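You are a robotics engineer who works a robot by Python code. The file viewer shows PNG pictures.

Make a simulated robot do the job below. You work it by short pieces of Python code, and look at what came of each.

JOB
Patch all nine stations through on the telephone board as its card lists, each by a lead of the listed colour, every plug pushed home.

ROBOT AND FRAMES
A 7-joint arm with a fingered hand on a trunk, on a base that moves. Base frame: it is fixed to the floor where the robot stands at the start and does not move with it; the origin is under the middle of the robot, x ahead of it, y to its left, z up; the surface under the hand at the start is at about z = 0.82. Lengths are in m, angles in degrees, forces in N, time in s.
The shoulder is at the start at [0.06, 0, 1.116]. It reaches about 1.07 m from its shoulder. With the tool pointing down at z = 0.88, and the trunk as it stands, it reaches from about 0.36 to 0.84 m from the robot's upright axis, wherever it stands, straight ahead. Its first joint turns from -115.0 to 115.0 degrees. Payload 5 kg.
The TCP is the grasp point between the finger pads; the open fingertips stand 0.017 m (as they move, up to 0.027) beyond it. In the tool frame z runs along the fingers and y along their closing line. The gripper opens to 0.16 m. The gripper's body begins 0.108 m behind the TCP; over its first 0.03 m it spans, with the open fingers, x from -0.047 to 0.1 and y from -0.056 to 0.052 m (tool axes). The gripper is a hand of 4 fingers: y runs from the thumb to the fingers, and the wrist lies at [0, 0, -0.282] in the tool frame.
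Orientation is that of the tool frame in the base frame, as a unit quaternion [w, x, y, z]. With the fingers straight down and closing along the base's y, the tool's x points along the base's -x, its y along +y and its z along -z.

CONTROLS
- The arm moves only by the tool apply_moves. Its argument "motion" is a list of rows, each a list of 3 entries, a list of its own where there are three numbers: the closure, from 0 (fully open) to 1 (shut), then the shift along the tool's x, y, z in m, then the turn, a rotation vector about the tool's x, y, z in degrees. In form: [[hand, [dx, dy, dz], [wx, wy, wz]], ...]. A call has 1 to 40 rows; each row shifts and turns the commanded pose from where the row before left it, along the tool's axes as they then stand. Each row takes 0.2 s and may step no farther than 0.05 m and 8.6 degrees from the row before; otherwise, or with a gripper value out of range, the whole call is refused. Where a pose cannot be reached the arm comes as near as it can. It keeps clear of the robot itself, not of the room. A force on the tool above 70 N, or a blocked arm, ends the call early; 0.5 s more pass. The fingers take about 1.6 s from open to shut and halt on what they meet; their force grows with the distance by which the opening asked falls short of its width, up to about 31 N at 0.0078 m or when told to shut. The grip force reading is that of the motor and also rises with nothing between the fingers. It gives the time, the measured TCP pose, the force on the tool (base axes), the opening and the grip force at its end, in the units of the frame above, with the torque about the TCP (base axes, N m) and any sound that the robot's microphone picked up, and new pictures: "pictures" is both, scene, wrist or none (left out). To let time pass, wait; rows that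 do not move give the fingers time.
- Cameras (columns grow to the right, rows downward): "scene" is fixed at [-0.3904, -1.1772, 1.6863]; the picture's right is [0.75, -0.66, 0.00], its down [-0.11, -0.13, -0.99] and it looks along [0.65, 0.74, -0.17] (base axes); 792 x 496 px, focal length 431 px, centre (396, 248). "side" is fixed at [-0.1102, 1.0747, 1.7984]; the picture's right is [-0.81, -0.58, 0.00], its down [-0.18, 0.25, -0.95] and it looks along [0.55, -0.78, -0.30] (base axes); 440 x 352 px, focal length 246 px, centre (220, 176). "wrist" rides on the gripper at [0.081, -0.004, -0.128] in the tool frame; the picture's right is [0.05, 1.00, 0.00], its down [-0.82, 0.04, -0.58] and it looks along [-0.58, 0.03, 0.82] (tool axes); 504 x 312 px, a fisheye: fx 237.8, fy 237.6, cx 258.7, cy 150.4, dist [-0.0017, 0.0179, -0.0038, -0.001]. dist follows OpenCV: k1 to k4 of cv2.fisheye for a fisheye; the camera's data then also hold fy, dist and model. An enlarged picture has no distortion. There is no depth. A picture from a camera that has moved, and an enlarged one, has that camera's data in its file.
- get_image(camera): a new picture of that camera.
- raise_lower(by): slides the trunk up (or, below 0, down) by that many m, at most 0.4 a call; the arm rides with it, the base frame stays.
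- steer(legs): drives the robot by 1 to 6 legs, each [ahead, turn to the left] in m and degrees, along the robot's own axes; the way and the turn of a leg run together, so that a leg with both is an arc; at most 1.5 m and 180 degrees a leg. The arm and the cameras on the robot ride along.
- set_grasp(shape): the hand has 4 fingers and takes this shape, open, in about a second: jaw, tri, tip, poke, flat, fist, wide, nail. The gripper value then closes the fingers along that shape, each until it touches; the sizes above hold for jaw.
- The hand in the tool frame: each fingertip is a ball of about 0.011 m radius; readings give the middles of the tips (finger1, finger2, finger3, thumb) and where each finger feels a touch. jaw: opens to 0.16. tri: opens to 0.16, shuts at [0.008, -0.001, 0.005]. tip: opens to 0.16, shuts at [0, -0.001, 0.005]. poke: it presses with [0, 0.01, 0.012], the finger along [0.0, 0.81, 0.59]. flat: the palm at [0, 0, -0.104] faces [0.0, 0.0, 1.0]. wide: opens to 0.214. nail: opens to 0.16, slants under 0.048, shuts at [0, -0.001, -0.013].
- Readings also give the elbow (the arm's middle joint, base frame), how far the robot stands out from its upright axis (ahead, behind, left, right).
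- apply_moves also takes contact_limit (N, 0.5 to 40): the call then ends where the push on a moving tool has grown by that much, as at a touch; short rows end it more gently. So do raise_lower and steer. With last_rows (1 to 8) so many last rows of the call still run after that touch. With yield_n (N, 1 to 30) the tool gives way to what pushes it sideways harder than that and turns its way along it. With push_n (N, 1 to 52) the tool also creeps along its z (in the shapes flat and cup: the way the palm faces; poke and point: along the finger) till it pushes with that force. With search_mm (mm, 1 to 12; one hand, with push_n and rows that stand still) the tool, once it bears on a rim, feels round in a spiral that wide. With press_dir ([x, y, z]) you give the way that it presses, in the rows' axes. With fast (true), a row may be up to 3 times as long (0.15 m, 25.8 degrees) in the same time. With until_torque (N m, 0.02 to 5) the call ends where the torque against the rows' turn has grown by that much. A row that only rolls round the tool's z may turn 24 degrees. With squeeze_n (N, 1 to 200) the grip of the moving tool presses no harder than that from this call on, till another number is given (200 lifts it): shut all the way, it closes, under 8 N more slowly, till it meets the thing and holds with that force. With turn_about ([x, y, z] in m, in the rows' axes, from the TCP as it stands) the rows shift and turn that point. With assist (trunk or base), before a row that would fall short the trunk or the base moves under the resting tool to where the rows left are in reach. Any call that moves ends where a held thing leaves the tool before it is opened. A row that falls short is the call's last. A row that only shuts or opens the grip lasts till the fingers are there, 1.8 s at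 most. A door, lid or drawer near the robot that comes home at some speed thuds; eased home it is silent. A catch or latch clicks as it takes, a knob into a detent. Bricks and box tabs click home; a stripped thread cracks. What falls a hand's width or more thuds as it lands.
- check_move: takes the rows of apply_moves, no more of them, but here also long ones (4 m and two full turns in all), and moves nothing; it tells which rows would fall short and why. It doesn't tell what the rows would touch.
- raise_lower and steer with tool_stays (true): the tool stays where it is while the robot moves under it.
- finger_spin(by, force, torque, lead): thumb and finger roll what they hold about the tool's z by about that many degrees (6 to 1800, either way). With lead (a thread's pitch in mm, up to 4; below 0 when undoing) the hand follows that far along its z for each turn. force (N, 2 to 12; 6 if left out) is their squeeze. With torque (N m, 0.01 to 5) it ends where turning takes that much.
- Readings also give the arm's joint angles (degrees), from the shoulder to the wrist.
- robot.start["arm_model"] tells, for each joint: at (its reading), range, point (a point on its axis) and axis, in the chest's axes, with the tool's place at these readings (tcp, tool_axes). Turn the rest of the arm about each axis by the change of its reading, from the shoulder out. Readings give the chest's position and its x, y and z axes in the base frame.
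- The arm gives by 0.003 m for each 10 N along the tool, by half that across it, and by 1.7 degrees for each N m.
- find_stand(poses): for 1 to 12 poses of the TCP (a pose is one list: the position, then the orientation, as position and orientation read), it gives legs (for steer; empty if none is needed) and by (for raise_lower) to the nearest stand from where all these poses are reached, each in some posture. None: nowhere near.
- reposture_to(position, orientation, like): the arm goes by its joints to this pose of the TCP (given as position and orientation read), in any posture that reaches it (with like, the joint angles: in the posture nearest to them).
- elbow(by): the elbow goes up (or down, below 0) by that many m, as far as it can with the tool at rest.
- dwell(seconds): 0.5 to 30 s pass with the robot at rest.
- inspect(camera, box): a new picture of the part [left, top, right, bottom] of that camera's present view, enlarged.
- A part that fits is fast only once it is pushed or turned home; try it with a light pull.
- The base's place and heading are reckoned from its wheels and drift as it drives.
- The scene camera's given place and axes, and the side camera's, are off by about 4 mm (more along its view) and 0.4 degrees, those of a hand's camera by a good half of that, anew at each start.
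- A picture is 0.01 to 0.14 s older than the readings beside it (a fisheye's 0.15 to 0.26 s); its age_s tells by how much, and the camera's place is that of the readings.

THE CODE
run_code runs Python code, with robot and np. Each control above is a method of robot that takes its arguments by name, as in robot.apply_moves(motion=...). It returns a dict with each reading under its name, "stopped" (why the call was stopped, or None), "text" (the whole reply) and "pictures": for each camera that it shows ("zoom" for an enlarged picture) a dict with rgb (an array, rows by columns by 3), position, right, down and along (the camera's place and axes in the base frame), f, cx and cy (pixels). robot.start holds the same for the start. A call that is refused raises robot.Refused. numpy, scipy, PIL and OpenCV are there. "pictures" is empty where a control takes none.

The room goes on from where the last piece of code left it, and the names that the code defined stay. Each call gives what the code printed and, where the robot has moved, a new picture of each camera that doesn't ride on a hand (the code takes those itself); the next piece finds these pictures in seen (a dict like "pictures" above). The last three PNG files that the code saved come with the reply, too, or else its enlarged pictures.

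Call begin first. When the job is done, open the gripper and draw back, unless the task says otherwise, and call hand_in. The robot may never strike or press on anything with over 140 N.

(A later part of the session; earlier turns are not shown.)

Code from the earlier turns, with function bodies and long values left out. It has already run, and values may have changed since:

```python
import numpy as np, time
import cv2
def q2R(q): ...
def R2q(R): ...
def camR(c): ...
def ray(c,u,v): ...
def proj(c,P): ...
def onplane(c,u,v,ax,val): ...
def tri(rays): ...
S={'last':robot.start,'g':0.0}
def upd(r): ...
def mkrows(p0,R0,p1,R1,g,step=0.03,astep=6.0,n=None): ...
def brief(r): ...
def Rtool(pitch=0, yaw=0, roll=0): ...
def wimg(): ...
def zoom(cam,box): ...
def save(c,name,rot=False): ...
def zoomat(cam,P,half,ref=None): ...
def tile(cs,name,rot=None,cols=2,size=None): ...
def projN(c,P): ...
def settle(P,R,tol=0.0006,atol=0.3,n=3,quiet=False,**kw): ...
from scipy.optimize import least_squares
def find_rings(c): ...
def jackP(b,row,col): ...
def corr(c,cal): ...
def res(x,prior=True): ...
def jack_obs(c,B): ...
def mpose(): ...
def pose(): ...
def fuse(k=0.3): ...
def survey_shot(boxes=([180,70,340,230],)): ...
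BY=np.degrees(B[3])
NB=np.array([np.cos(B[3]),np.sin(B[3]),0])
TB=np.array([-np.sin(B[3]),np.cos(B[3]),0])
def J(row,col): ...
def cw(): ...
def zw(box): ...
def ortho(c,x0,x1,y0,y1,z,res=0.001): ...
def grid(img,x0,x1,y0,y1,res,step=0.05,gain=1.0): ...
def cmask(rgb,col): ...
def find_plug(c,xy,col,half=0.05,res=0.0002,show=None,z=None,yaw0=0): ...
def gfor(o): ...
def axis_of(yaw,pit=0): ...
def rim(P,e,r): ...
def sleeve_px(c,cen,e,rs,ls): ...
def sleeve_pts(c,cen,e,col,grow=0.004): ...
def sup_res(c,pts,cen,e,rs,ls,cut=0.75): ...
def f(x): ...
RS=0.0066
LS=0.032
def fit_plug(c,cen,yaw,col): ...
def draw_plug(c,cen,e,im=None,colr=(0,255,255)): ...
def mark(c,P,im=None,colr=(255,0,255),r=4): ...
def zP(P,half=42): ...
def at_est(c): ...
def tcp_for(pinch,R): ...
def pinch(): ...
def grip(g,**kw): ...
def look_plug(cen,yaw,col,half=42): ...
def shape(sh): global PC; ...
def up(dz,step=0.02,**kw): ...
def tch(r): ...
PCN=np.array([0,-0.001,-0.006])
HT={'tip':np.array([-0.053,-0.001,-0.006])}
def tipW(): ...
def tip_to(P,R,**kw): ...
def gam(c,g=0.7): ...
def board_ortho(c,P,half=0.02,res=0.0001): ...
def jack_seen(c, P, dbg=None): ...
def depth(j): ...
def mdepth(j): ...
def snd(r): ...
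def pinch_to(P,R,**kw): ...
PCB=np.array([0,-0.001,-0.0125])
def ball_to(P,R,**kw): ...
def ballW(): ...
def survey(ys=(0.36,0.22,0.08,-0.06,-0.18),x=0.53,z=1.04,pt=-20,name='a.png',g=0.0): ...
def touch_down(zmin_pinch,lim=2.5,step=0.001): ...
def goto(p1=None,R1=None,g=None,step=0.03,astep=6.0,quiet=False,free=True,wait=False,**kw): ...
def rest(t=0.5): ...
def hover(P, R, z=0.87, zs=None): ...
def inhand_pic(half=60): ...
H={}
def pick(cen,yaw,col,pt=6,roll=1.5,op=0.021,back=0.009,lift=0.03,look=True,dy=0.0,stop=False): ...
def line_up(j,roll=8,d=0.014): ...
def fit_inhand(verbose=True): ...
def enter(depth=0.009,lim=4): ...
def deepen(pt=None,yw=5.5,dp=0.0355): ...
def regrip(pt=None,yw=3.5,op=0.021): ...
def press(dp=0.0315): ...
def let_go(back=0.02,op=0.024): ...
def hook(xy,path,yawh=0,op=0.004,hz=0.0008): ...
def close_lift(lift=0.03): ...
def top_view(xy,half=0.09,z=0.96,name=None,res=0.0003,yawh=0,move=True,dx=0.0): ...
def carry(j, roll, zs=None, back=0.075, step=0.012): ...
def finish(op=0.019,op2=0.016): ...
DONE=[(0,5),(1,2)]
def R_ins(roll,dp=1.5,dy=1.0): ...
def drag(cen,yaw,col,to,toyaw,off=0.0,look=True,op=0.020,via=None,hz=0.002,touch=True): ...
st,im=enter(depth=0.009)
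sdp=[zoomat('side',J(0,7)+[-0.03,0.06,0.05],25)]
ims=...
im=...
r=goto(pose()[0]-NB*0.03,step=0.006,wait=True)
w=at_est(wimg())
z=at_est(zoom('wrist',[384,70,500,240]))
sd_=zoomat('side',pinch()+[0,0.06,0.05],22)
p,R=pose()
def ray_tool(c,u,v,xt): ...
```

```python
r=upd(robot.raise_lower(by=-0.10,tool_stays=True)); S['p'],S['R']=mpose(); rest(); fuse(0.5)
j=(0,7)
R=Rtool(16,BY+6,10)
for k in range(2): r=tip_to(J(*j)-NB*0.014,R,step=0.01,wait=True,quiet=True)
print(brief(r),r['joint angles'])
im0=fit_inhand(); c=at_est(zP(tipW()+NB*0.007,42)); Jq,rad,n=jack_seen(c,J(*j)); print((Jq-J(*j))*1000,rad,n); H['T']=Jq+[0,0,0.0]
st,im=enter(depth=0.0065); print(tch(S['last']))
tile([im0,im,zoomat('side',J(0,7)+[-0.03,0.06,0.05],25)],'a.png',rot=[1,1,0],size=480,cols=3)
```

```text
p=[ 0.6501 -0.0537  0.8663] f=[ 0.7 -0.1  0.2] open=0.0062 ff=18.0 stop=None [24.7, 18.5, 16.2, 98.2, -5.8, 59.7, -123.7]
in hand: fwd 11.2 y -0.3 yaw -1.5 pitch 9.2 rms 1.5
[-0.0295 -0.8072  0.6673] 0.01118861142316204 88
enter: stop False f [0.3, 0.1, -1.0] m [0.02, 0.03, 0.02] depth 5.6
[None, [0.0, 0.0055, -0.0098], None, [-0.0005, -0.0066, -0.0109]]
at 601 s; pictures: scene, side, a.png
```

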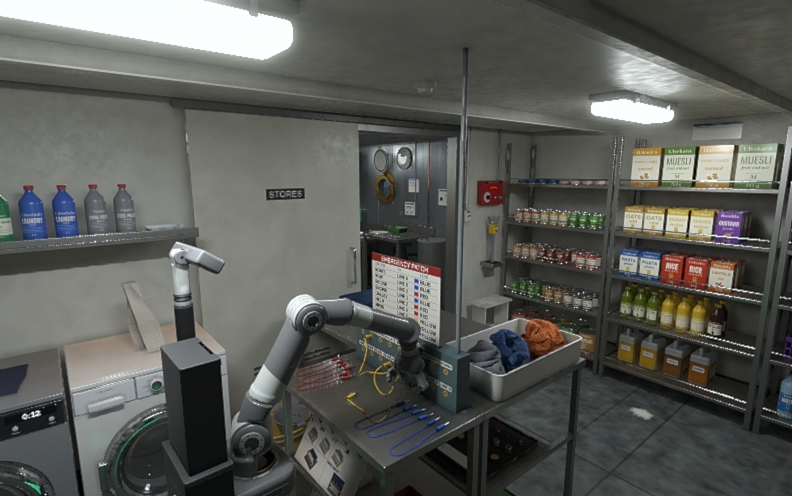

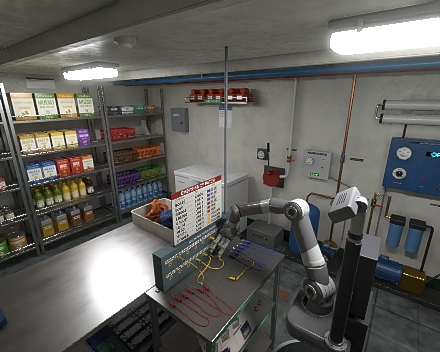

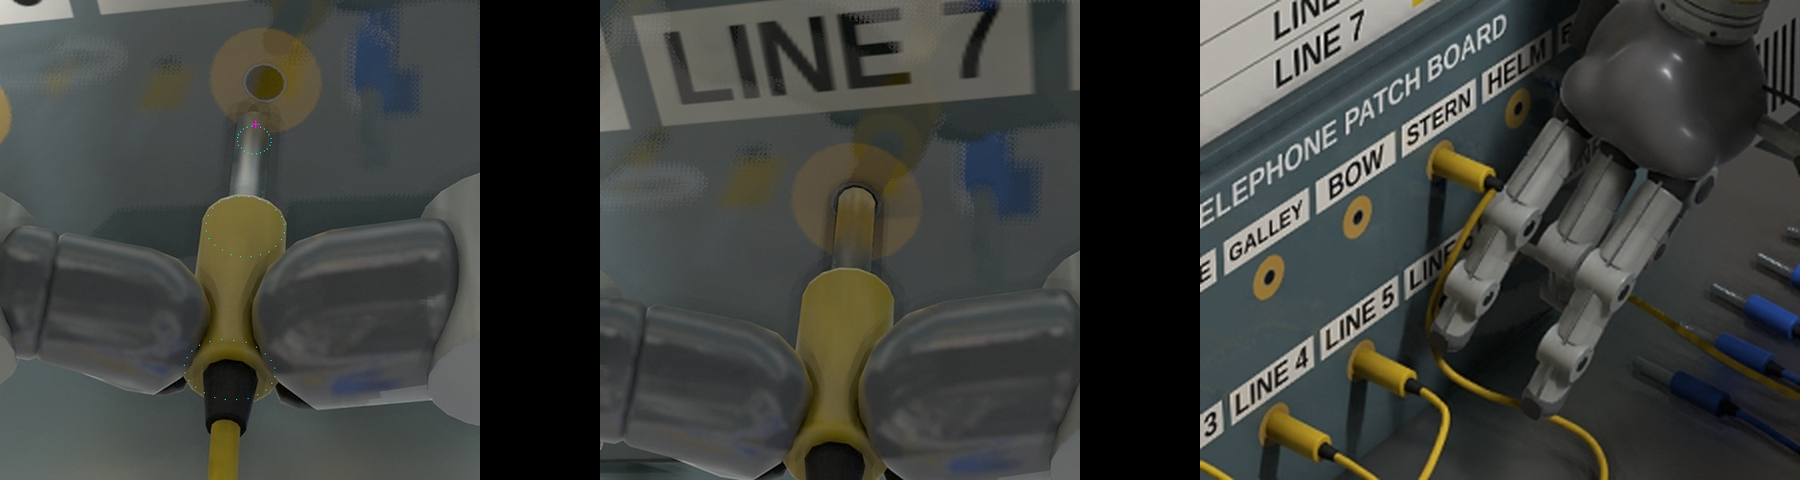

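```python
def swivel(steps=((0.0485,20,6,-0.003,-0.002),(0.045,24,6,-0.0015,-0.001),(0.041,28,6.5,-0.001,-0.0007),(0.0372,32,7,-0.0008,-0.0006)),sq=13):
    T=H['T']; ims=[]; grip(1.0,squeeze_n=sq); off=H['fwd']-0.0107
    for dp,pt,yw,dz,dy in steps:
        r=pinch_to(T-NB*(dp+off)+[0,0,dz]+TB*dy,Rtool(pt,BY+yw,H['roll']),step=0.001,astep=1.0,contact_limit=8,free=False,quiet=True); st=r['stopped']
        r=rest(); p,Rm=mpose(); H['dp']=(T-(p+Rm@PCN))@NB
        print(pt,'stop',st,'f',r['force'],'m',r['moment'],'dp %.1f'%(H['dp']*1000),r['opening'],tch(r),r['joint angles'][5])
        ims.append(gam(zP(T-NB*0.022,55)))
        if st: break
    return st,ims
st,ims=swivel()
tile(ims+[zoomat('side',J(0,7)+[-0.03,0.06,0.05],25)],'a.png',rot=[1]*len(ims)+[0],size=440,cols=3)
```

```text
grip p=[ 0.6694 -0.055   0.8685] f=[-1.2  0.1 -0.3] open=0.0058 ff=14.0 stop=None [None, [0.0, 0.0063, -0.0093], None, [0.0004, -0.0069, -0.0109]] [[-0.0001, 0.0135, -0.0116], [0.0003, -0.0162, -0.0142]]
20 stop None f [-1.6, -1.3, -1.8] m [0.0, 0.06, -0.03] dp 49.3 0.0054 [None, [0.0011, 0.0053, -0.0098], None, [-0.0018, -0.0072, -0.0061]] 55.6
24 stop None f [0.5, -1.3, -1.1] m [0.01, 0.04, -0.07] dp 46.3 0.0051 [None, [0.0007, 0.0045, -0.0091], None, [-0.0028, -0.0075, -0.0047]] 49.6
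28 stop None f [-2.4, -2.5, -1.6] m [0.02, 0.09, -0.11] dp 42.1 0.0051 [None, [0.0011, 0.0061, -0.0092], None, [-0.0048, -0.0073, -0.0033]] 43.6
32 stop None f [-3.7, -3.2, -2.8] m [0.0, 0.0, -0.09] dp 38.1 0.0051 [None, [0.0009, 0.0058, -0.008], [-0.0397, 0.078, -0.0625], [-0.0043, -0.0083, -0.0022]] 37.6
at 610 s; pictures: scene, side, a.png
```

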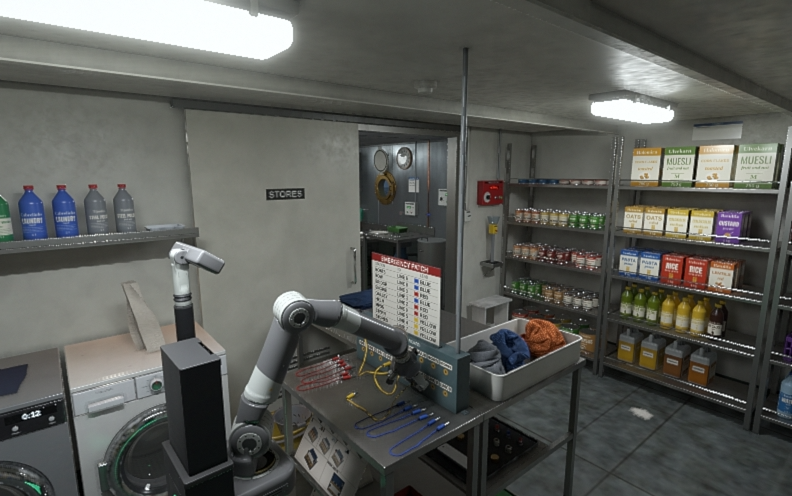

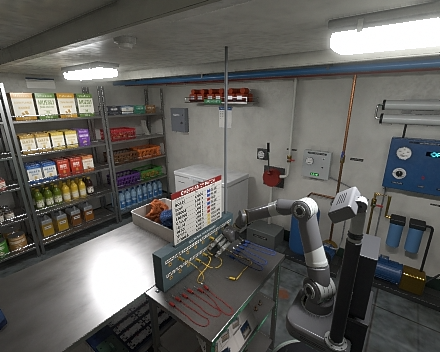

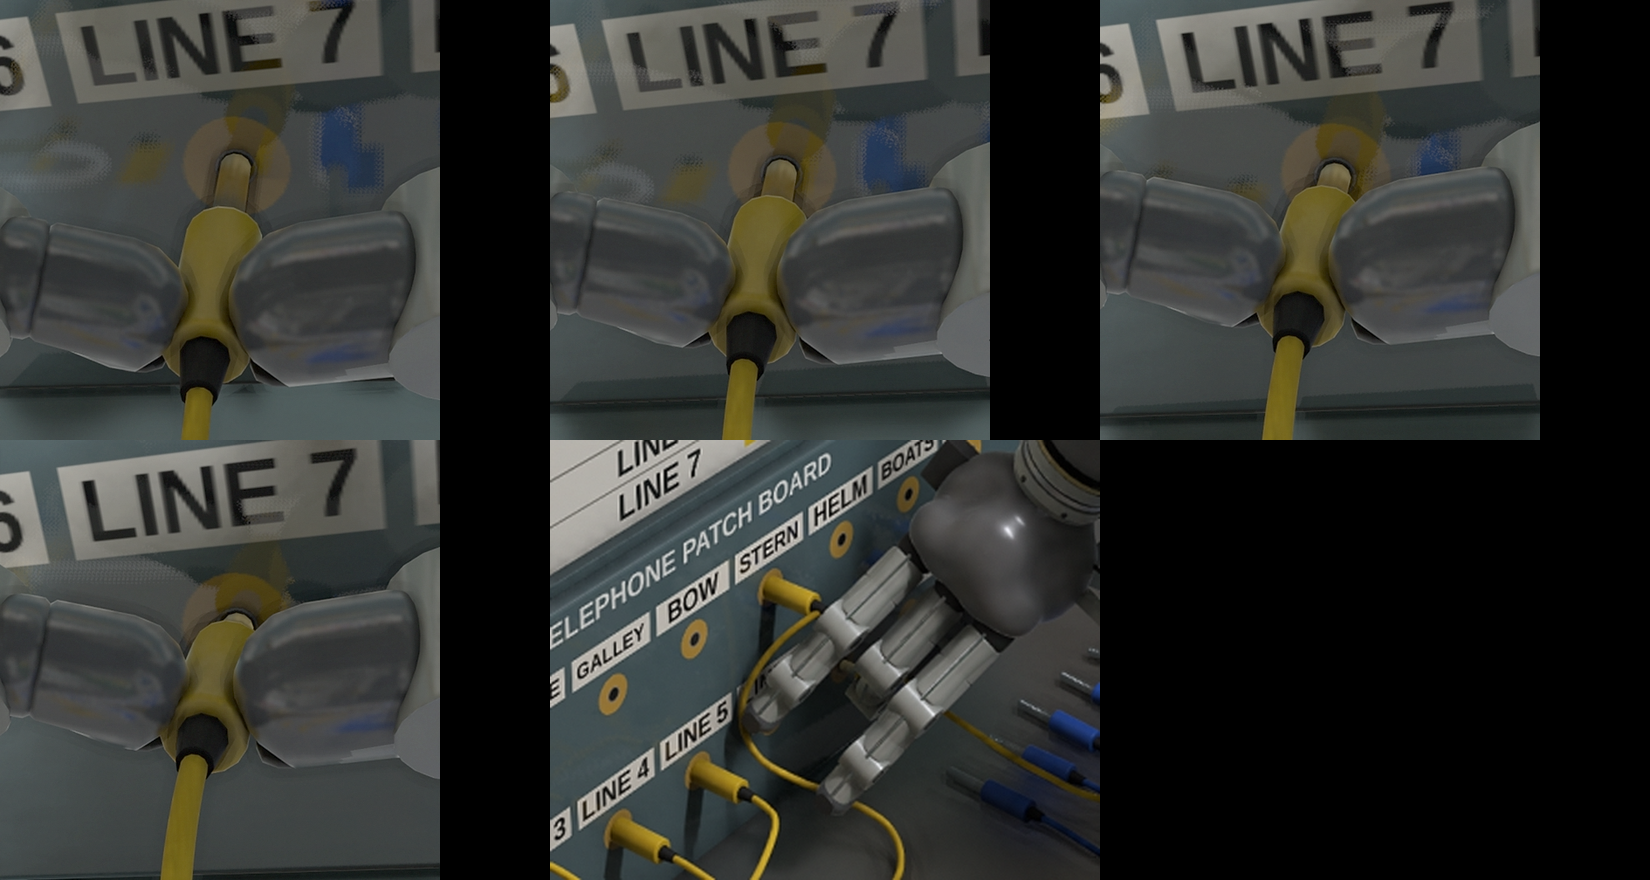

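```python
r=pinch_to(pinch(),Rtool(35,BY+7,10),astep=1.0,free=False,contact_limit=8,quiet=True)
b=regrip(pt=37,yw=6,op=0.019); print(brief(S['last']),tch(S['last'])); n0=len(S['sounds'])
c=press()
tile([b,c,zoomat('side',J(0,7)+[-0.03,0.06,0.05],25)],'a.png',rot=[1,1,0],size=440,cols=3)
```

```text
grip p=[ 0.6849 -0.0516  0.8768] f=[ 0.2 -0.5  0.4] open=0.0203 ff=0.1 stop=None None [[0.0002, 0.0209, -0.0119], [0.0009, -0.0231, -0.0136]]
  jack again [ 0.0032  0.0878 -1.0811]
p=[ 0.6743 -0.0488  0.8701] f=[ 0.2 -0.7  0. ] open=0.0207 ff=0.1 stop=None None
grip p=[ 0.6746 -0.049   0.8693] f=[-1.9 -0.7  0. ] open=0.0036 ff=9.8 stop=None [None, [-0.0039, 0.003, -0.0068], None, [-0.0059, -0.0095, -0.0066]] [[-0.0008, 0.0109, -0.0119], [0.0003, -0.0163, -0.0143]]
   SOUND ['heard: snap']
press: stop False f [-13.2, -0.2, 0.0] m [0.07, -0.08, 0.0] ball dp 37.5 0.003 [None, [-0.0044, 0.0038, -0.007], None, [-0.0067, -0.008, -0.0069]] [(620.3, ['heard: snap'])]
at 621 s; pictures: scene, side, a.png
```

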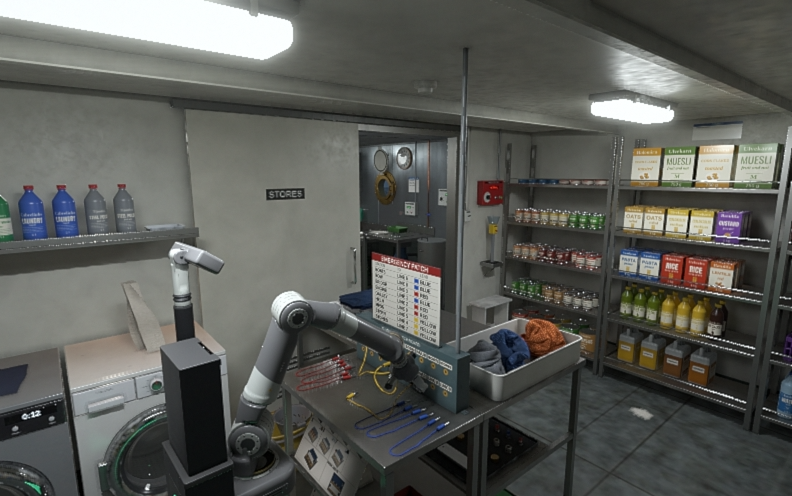

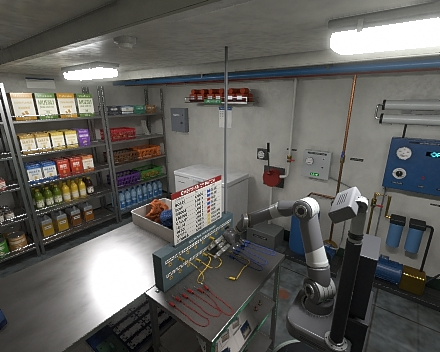

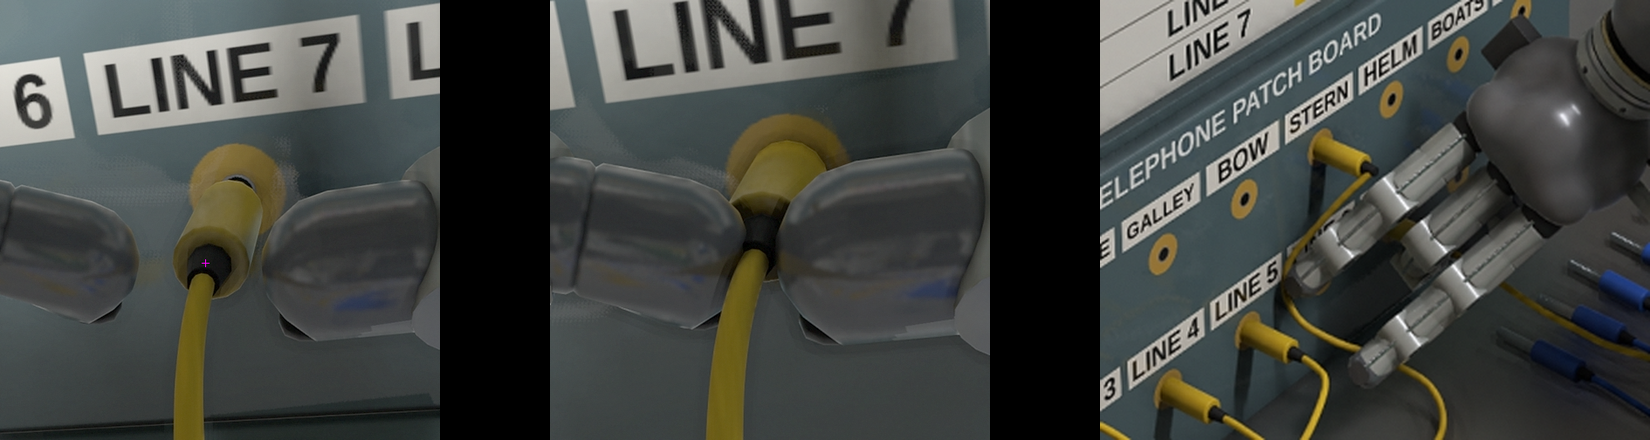

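```python
def let_go(back=0.02,op=0.016):
    T=H['T']; R=pose()[1]; p,Rm=mpose(); d=(T-(p+Rm@PCB))@NB
    ball_to(T-NB*(d-0.0005)-[0,0,0.0005],R,step=0.003,free=False,quiet=True)
    grip(gfor(op)); fuse(0.7)
    u=-R[:,2]-NB*0.35; u/=np.linalg.norm(u)
    r=goto(pose()[0]+u*0.022,step=0.008,quiet=True,contact_limit=4)
    r=goto(pose()[0]-NB*back+[0,0,0.012],step=0.008,quiet=True,contact_limit=4,wait=True); print('clear',brief(r))
    c=at_est(zP(T-NB*0.016,42)); return draw_plug(gam(c),J(*H['j'])-NB*LS/2,NB)
p0=mpose()[0]
r=goto(pose()[0]+NB*0.002,step=0.001,free=False,quiet=True); r=rest(); print(brief(r),(mpose()[0]-p0)*1000)
d=let_go(back=0.03); DONE.append((0,7))
goto(pose()[0]+[-0.02,0,0.04],quiet=True,contact_limit=4)
hover([0.56,-0.03],Rtool(0),0.98)
r=upd(robot.raise_lower(by=0.06,tool_stays=True)); S['p'],S['R']=mpose()
sv=survey(ys=(0.08,-0.06,-0.18),name='b.png')
tile([d,zoomat('side',J(0,7)+[-0.03,0.06,0.03],25)],'a.png',rot=[1,0],size=440)
```

```text
p=[ 0.6892 -0.0488  0.8687] f=[-19.5  -1.5   0. ] open=0.0035 ff=14.7 stop=None [ 0.3  0.  -0.1]
grip p=[ 0.6887 -0.049   0.8685] f=[-0.2  0.8 -0.4] open=0.0186 ff=0.0 stop=None None [[0.0001, 0.0195, -0.0122], [-0.0003, -0.0223, -0.0142]]
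clear p=[ 0.6453 -0.0513  0.8941] f=[ 0.3 -0.6  0.6] open=0.0186 ff=0.1 stop=None
at 642 s; pictures: scene, side, b.png, a.png
```

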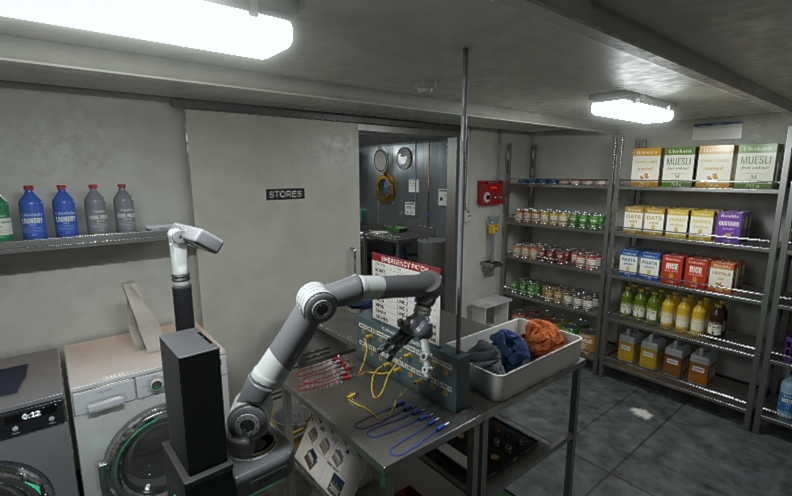

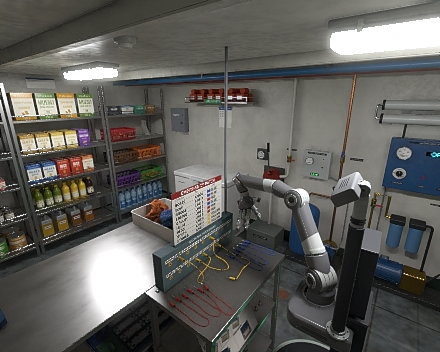

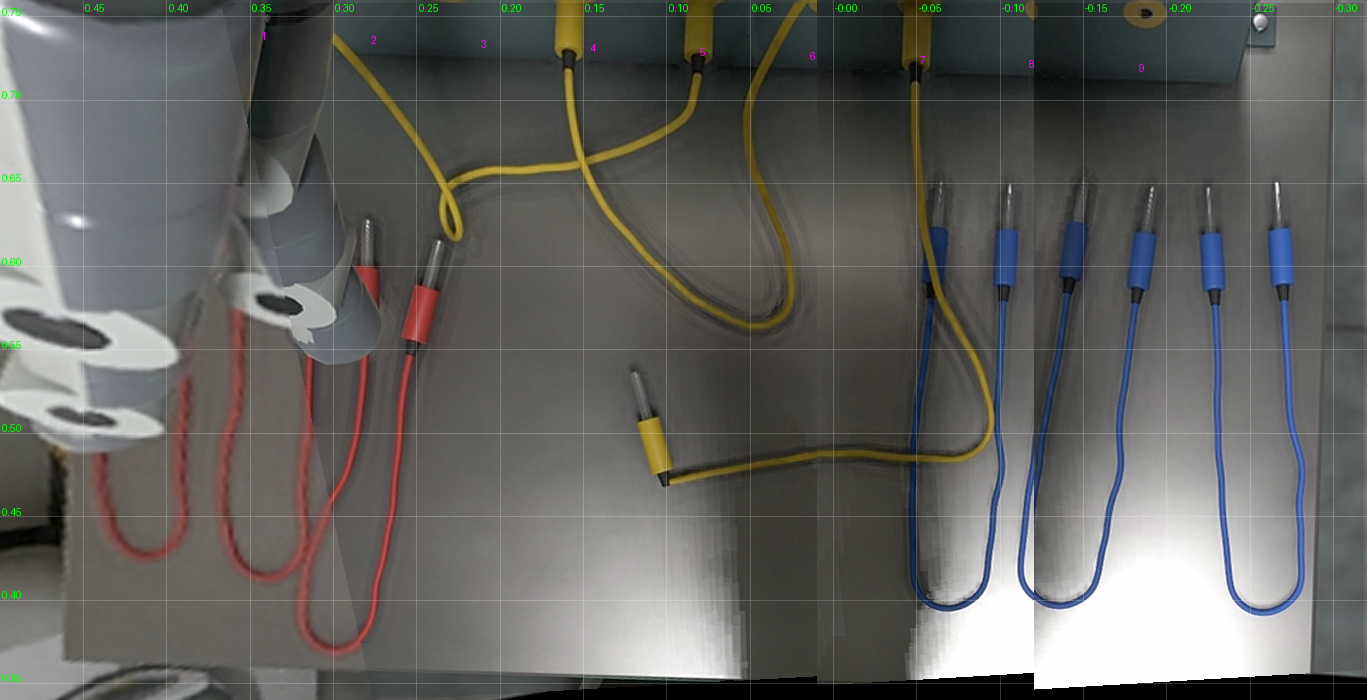

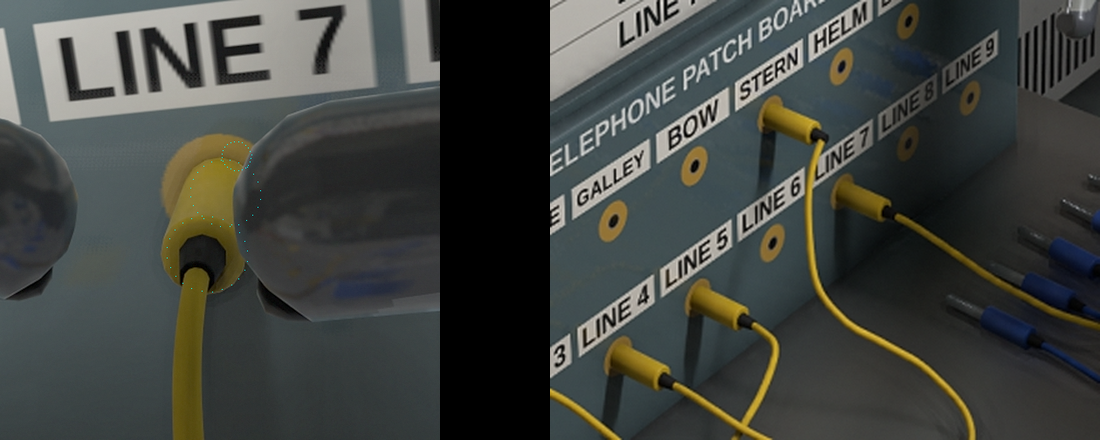

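```python
def close_lift(lift=0.03):
    R=H['R']
    r=grip(1.0,squeeze_n=5,push_n=3); pm,_=mpose(); S['p']=np.r_[S['p'][:2],pm[2]]
    e=R.T@axis_of(H['yawW']); H['prior']=[H['back']+0.0005,-0.001,0,np.degrees(np.arcsin(e[2]))-1]
    r=up(lift,step=0.006,wait=True); print('lifted',brief(r),tch(r))
    H['ok']=False
    if r['stopped'] or r['opening']<0.003: print('LOST'); return [cw()]
    r=grip(1.0,squeeze_n=18); rest(); H['ok']=True
    im=fit_inhand()
    if H['rms']>1.5: H['pit']=H['prior'][3]; H['yaw']=0; HT['tip']=PCN+np.array([-np.cos(np.radians(H['pit'])),0,np.sin(np.radians(H['pit']))])*0.0555
    return [im,cw()]
import inspect as _i
_old=fit_inhand
def fit_inhand(verbose=True):
    p,R=pose(); x0=H['prior']
    def mod(x):
        e=np.array([-np.cos(np.radians(x[2]))*np.cos(np.radians(x[3])),np.sin(np.radians(x[2]))*np.cos(np.radians(x[3])),np.sin(np.radians(x[3]))])
        return np.array([0,x[1],PCN[2]])+e*x[0],e
    x=np.array(x0,float); cen,e=mod(x)
    b=at_est(zP(p+R@(cen+e*0.012),55))
    m=cmask(b['rgb'],H['col']).astype(np.uint8); m=cv2.morphologyEx(m,cv2.MORPH_OPEN,np.ones((5,5),np.uint8))
    for grow in (0.0035,0.001):
        cen,e=mod(x); reg=np.zeros_like(m)
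        cv2.fillConvexPoly(reg,cv2.convexHull(sleeve_px(b,p+R@(cen+e*grow*0.5),R@e,RS+grow*0.6,LS+grow).astype(np.int32)),1)
        vs,us=np.nonzero(m&reg); pts=np.stack([us,vs],1).astype(float)
        def f(x):
            cen,e=mod(x); return np.r_[sup_res(b,pts,p+R@cen,R@e,RS,LS,cut=0.6),(x[3]-x0[3])*2.5,(x[2]-x0[2])*0.7]
        s=least_squares(f,x,x_scale=[.001,.001,1,1],loss='soft_l1'); x=s.x
    H['cen'],H['e']=mod(x); HT['tip']=H['cen']+H['e']*(LS/2+0.030); H['fwd']=x[0]; H['pit']=x[3]; H['yaw']=x[2]; H['rms']=s.fun.std()
    if verbose: print('in hand: fwd %.1f y %.1f yaw %.1f pitch %.1f rms %.1f'%(x[0]*1000,x[1]*1000,x[2],x[3],s.fun.std()))
    im=draw_plug(gam(b),p+R@H['cen'],R@H['e']); mark(b,tipW(),im); return im
ims=pick([0.491,0.108],17,'y',pt=8,roll=1,op=0.021)
tile(ims,'a.png',rot=[1]*4,size=400,cols=2)
if H['ok']:
    pinch_to([0.50,0.07,0.92],Rtool(8,10,3),step=0.012,quiet=True,contact_limit=5)
    pinch_to([0.54,-0.05,0.975],Rtool(8,0,5),step=0.012,quiet=True,contact_limit=5)
    carry((1,9),5)
    ims=line_up((1,9),roll=5)
    tile(ims+[zoomat('scene',J(1,9)+[-0.08,0.05,-0.03],55)],'b.png',rot=[1,1,1,0],size=480,cols=2)
```

```text
grip p=[ 0.5295 -0.1802  1.0427] f=[ 0.1 -0.2 -0.8] open=0.0222 ff=0.1 stop=None None [[0.0005, 0.0194, -0.0122], [0.0, -0.0249, -0.0142]]
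plug [0.4949 0.1059 0.8263] 15.9 0.63
low look [-1.0068 -0.4178  0.    ] 0.0 0.7
down [0.4866 0.1044 0.8201] [-1.1, 0.5, 1.9] [None, None, None, [0.0087, -0.0142, -0.0026]]
grip p=[0.4855 0.1057 0.8196] f=[-0.5  1.3  2.7] open=0.0092 ff=4.8 stop=None [[0.0316, 0.1202, -0.0019], [0.0002, 0.0042, -0.0098], None, [0.001, -0.0076, -0.0095]] [[0.0002, 0.0143, -0.0122], [-0.0007, -0.0176, -0.0142]]
lifted p=[0.4862 0.1043 0.8481] f=[-0.7  0.2 -1.2] open=0.0086 ff=5.3 stop=None [None, [0.0006, 0.005, -0.0095], None, [0.0011, -0.0078, -0.0097]]
grip p=[0.4862 0.1041 0.8479] f=[0.5 0.1 0.4] open=0.0076 ff=17.9 stop=None [None, [-0.0003, 0.0047, -0.0099], None, [0.0008, -0.0083, -0.0094]] [[0.0002, 0.0115, -0.0125], [-0.0002, -0.0167, -0.0146]]
in hand: fwd 9.5 y -1.2 yaw -0.2 pitch 8.5 rms 0.6
in hand: fwd 9.0 y -1.3 yaw 0.1 pitch 8.4 rms 0.6
jack seen [-0.0056 -0.1522  0.1342] 11.18 88 p=[ 0.6457 -0.1813  0.9576] f=[-0.1 -0.8 -0.5] open=0.0054 ff=17.9 stop=None [37.3, 24.2, 22.2, 84.8, -22.7, 75.6, -126.8]
at 678 s; pictures: scene, side, a.png, b.png
```

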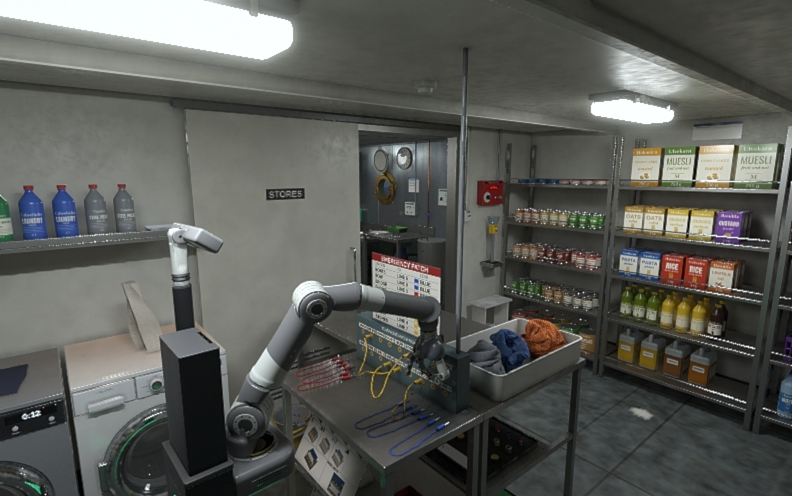

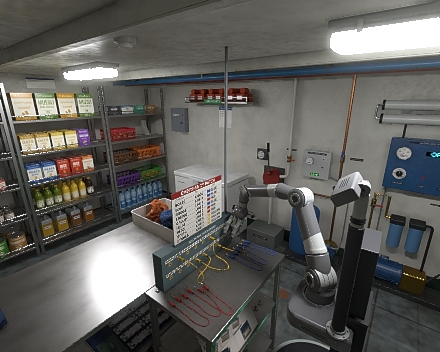

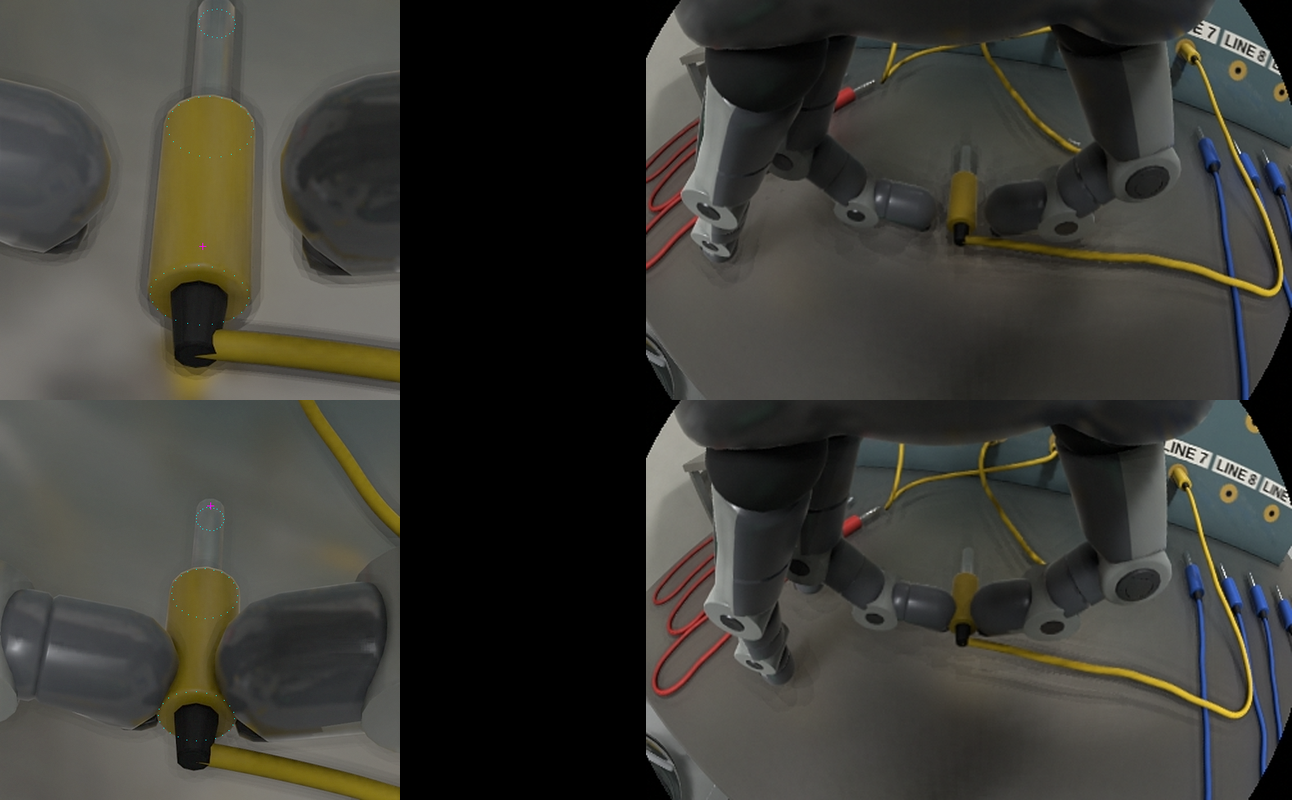

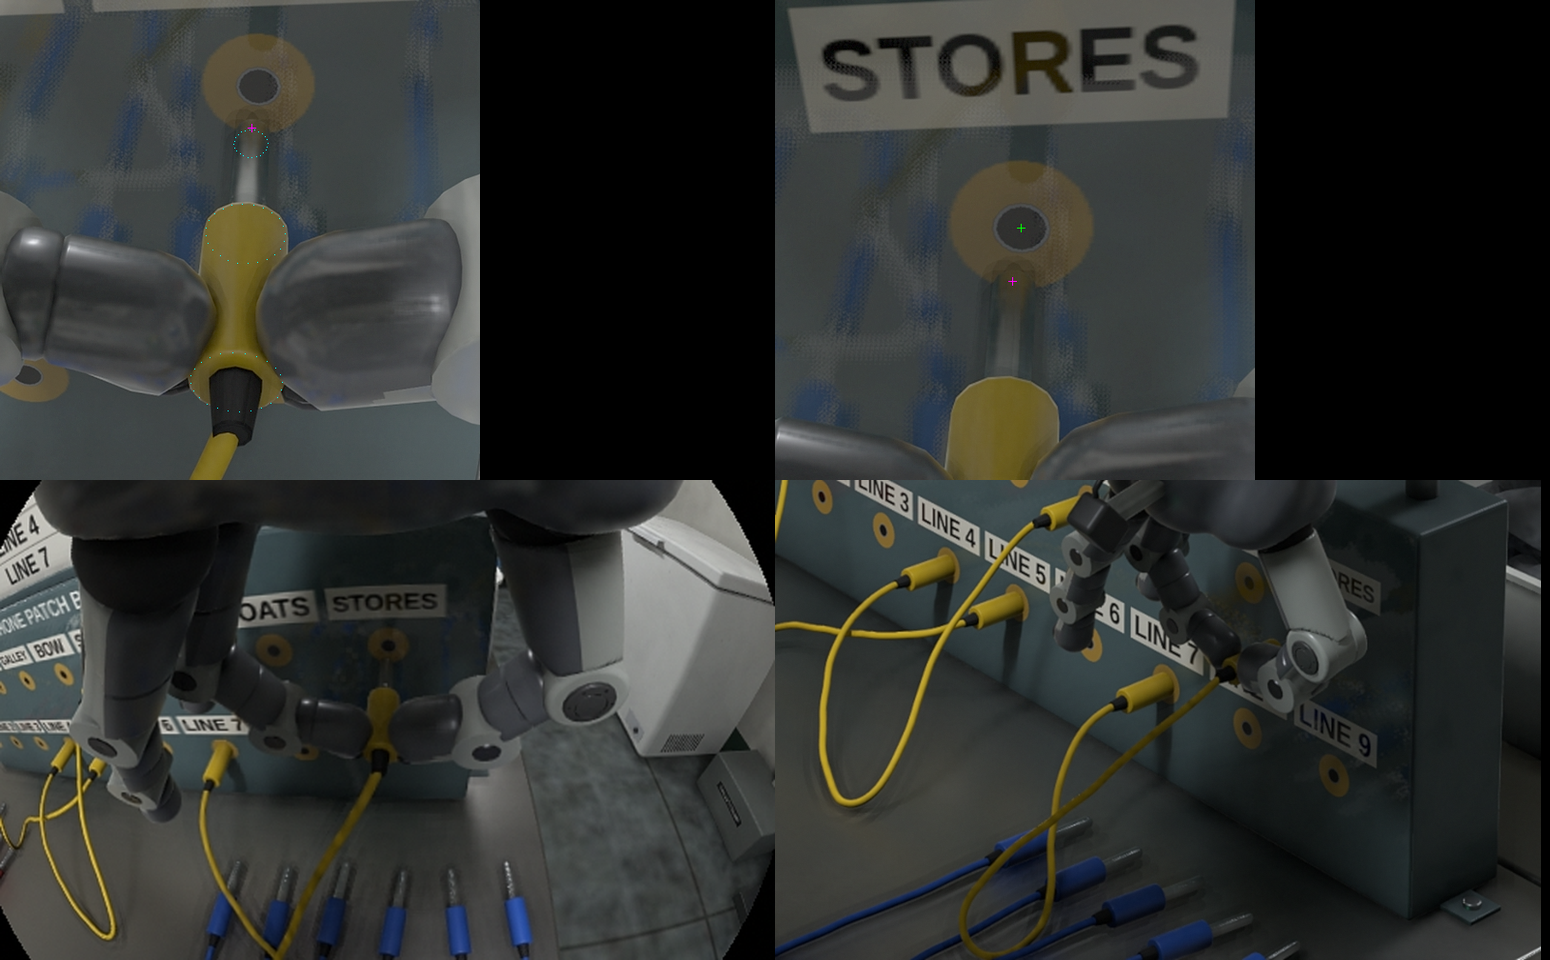

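```python
def press(dp=0.0305):
    T=H['T']; R=pose()[1]; n0=len(S.get('sounds',[]))
    r=grip(1.0,squeeze_n=15); rest()
    r=ball_to(T-NB*dp-[0,0,0.0005],R,step=0.001,contact_limit=26,free=False,quiet=True); st=r['stopped']
    r=rest()
    for k in range(2):
        if r['force'][0]<-17: break
        goto(pose()[0]+NB*0.0015,step=0.001,free=False,quiet=True); r=rest()
    p,Rm=mpose()
    print('press: stop',bool(st),'f',r['force'],'m',r['moment'],'ball dp %.1f'%((T-(p+Rm@PCB))@NB*1000),r['opening'],tch(r),S.get('sounds',[])[n0:])
    return gam(zP(T-NB*0.02,50))
st,im=enter(depth=0.009)
ims=[im]
if not st: ims+=finish()
tile(ims,'a.png',rot=[1]*5,size=380,cols=5)
if (1,9) in DONE: sv=survey(ys=(0.08,-0.06,-0.18),name='b.png')
```

```text
enter: stop False f [0.4, 0.5, 0.4] m [-0.02, 0.01, 0.02] depth 10.9
deepen: stop False f [-5.2, -0.6, 0.7] m [-0.01, 0.04, -0.07] dp 36.4 [None, [-0.0005, 0.005, -0.0071], None, [-0.0023, -0.0082, -0.0073]]
grip p=[ 0.6793 -0.1831  0.9576] f=[0.1 0.3 0.6] open=0.0203 ff=0.1 stop=None None [[-0.0002, 0.0209, -0.0134], [0.0, -0.023, -0.0136]]
  jack again [-0.0593 -1.6237  0.0672]
grip p=[ 0.665  -0.1817  0.9518] f=[-0.9 -0.4 -0.4] open=0.0024 ff=15.0 stop=None [None, [-0.0012, 0.0009, -0.0131], None, [-0.0046, -0.007, -0.0122]] [[-0.0003, 0.0099, -0.013], [0.0005, -0.016, -0.0153]]
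   SOUND ['heard: snap']
press: stop True f [-18.2, 1.1, 2.6] m [-0.05, -0.21, -0.12] ball dp 37.4 0.0016 [None, [-0.0025, 0.0026, -0.012], None, [-0.0061, -0.0073, -0.0118]] [(696.9, ['heard: snap'])]
grip p=[ 0.6787 -0.1835  0.9524] f=[-0.3  0.2  0.4] open=0.0175 ff=0.2 stop=None None [[-0.0002, 0.0193, -0.0112], [-0.0001, -0.0218, -0.0137]]
clear p=[ 0.6525 -0.1845  0.9827] f=[-0.3  0.3  0. ] open=0.0175 ff=0.1 stop=None
at 712 s; pictures: scene, side, a.png, b.png
```

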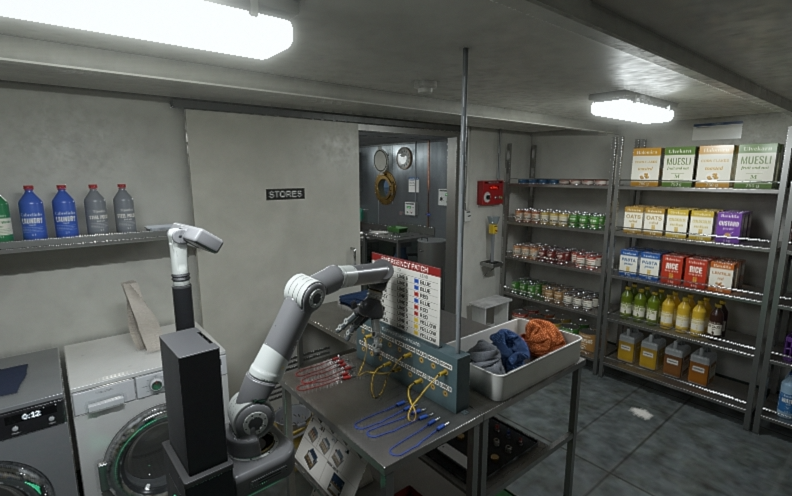

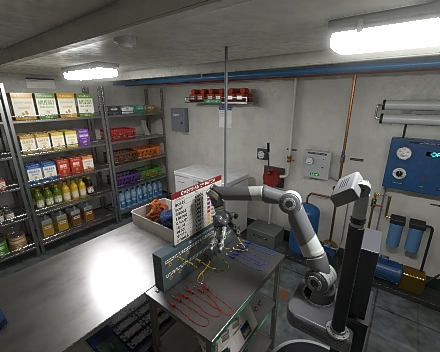

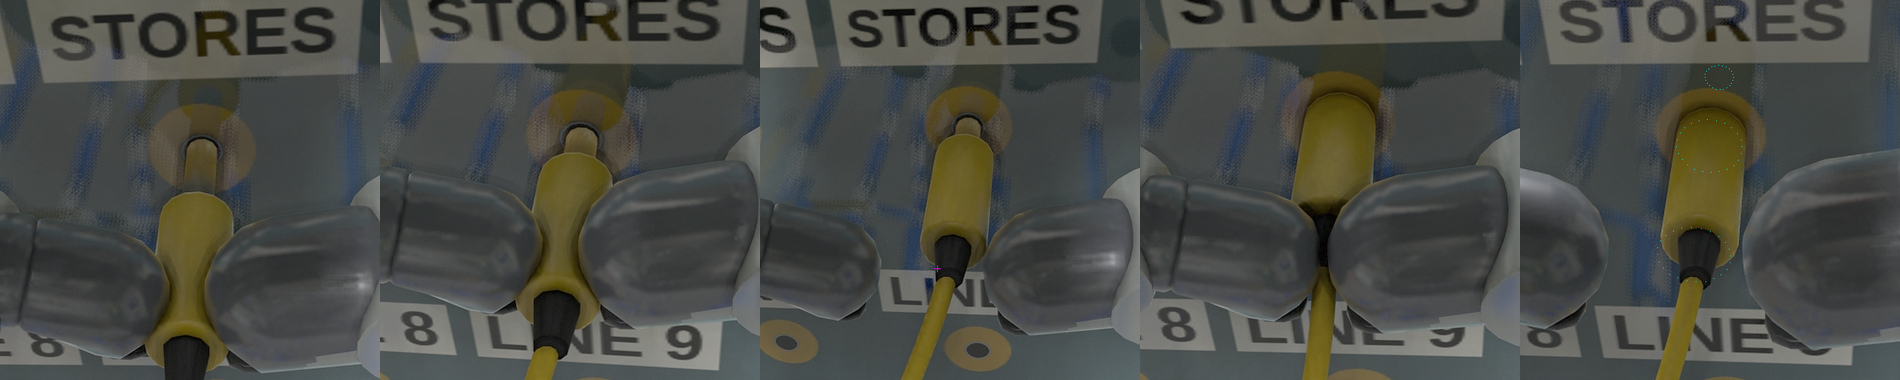

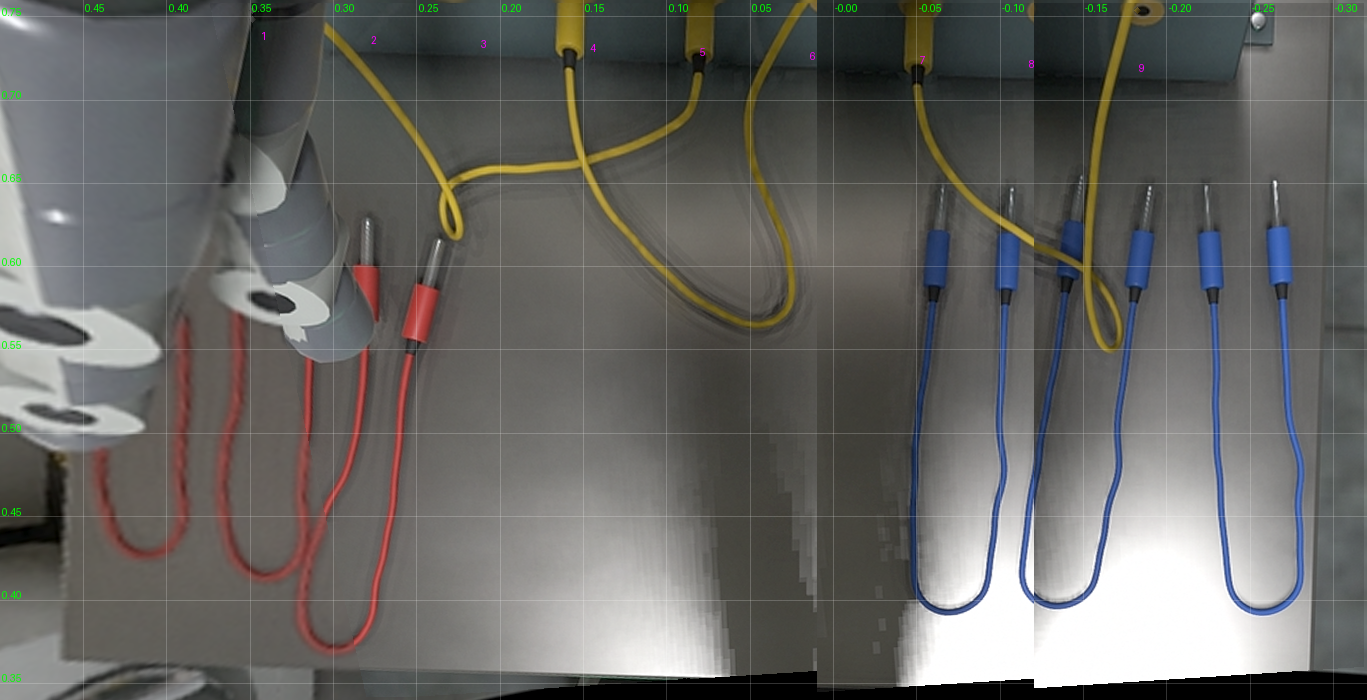

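```python
i1=drag([0.573,0.245],-12,'r',[0.545,0.195],-20,off=-0.004,op=0.019)
grip(gfor(0.09)); im,c=top_view([0.55,0.27],name='b.png',half=0.12,z=1.0,res=0.0004)
tile(i1,'a.png',rot=[1]*3,size=380,cols=3)
```

```text
grip p=[0.5311 0.0808 1.0396] f=[-0.8  0.  -0.3] open=0.0211 ff=0.1 stop=None None [[-0.0006, 0.0195, 0.0055], [0.0005, -0.0243, 0.0047]]
plug [0.5721 0.2437 0.8263] -14.7 2.22
down [0.5667 0.2441 0.8395] [None, None, None, [-0.001, -0.0258, 0.019]]
grip p=[0.5665 0.2462 0.8408] f=[-0.4  0.3  0.7] open=0.0057 ff=2.9 stop=None [None, [0.0003, 0.0043, 0.0109], None, [-0.0001, -0.0069, 0.0115]] [[-0.0002, 0.0121, 0.0062], [0.0002, -0.0162, 0.0045]]
dragged p=[0.5423 0.194  0.8418] f=[0.5 1.4 1.5] open=0.0049 ff=3.5 stop=None
grip p=[0.5424 0.1937 0.8415] f=[-0.3 -0.7 -0.4] open=0.0201 ff=0.0 stop=None None [[-0.0003, 0.021, 0.0061], [0.0001, -0.0234, 0.004]]
grip p=[0.5426 0.1935 0.8699] f=[-0.3 -0.2 -0.2] open=0.0899 ff=0.0 stop=None None [[0.0001, 0.055, 0.0073], [0.0007, -0.0576, 0.0052]]
at 737 s; pictures: scene, side, b.png, a.png
```

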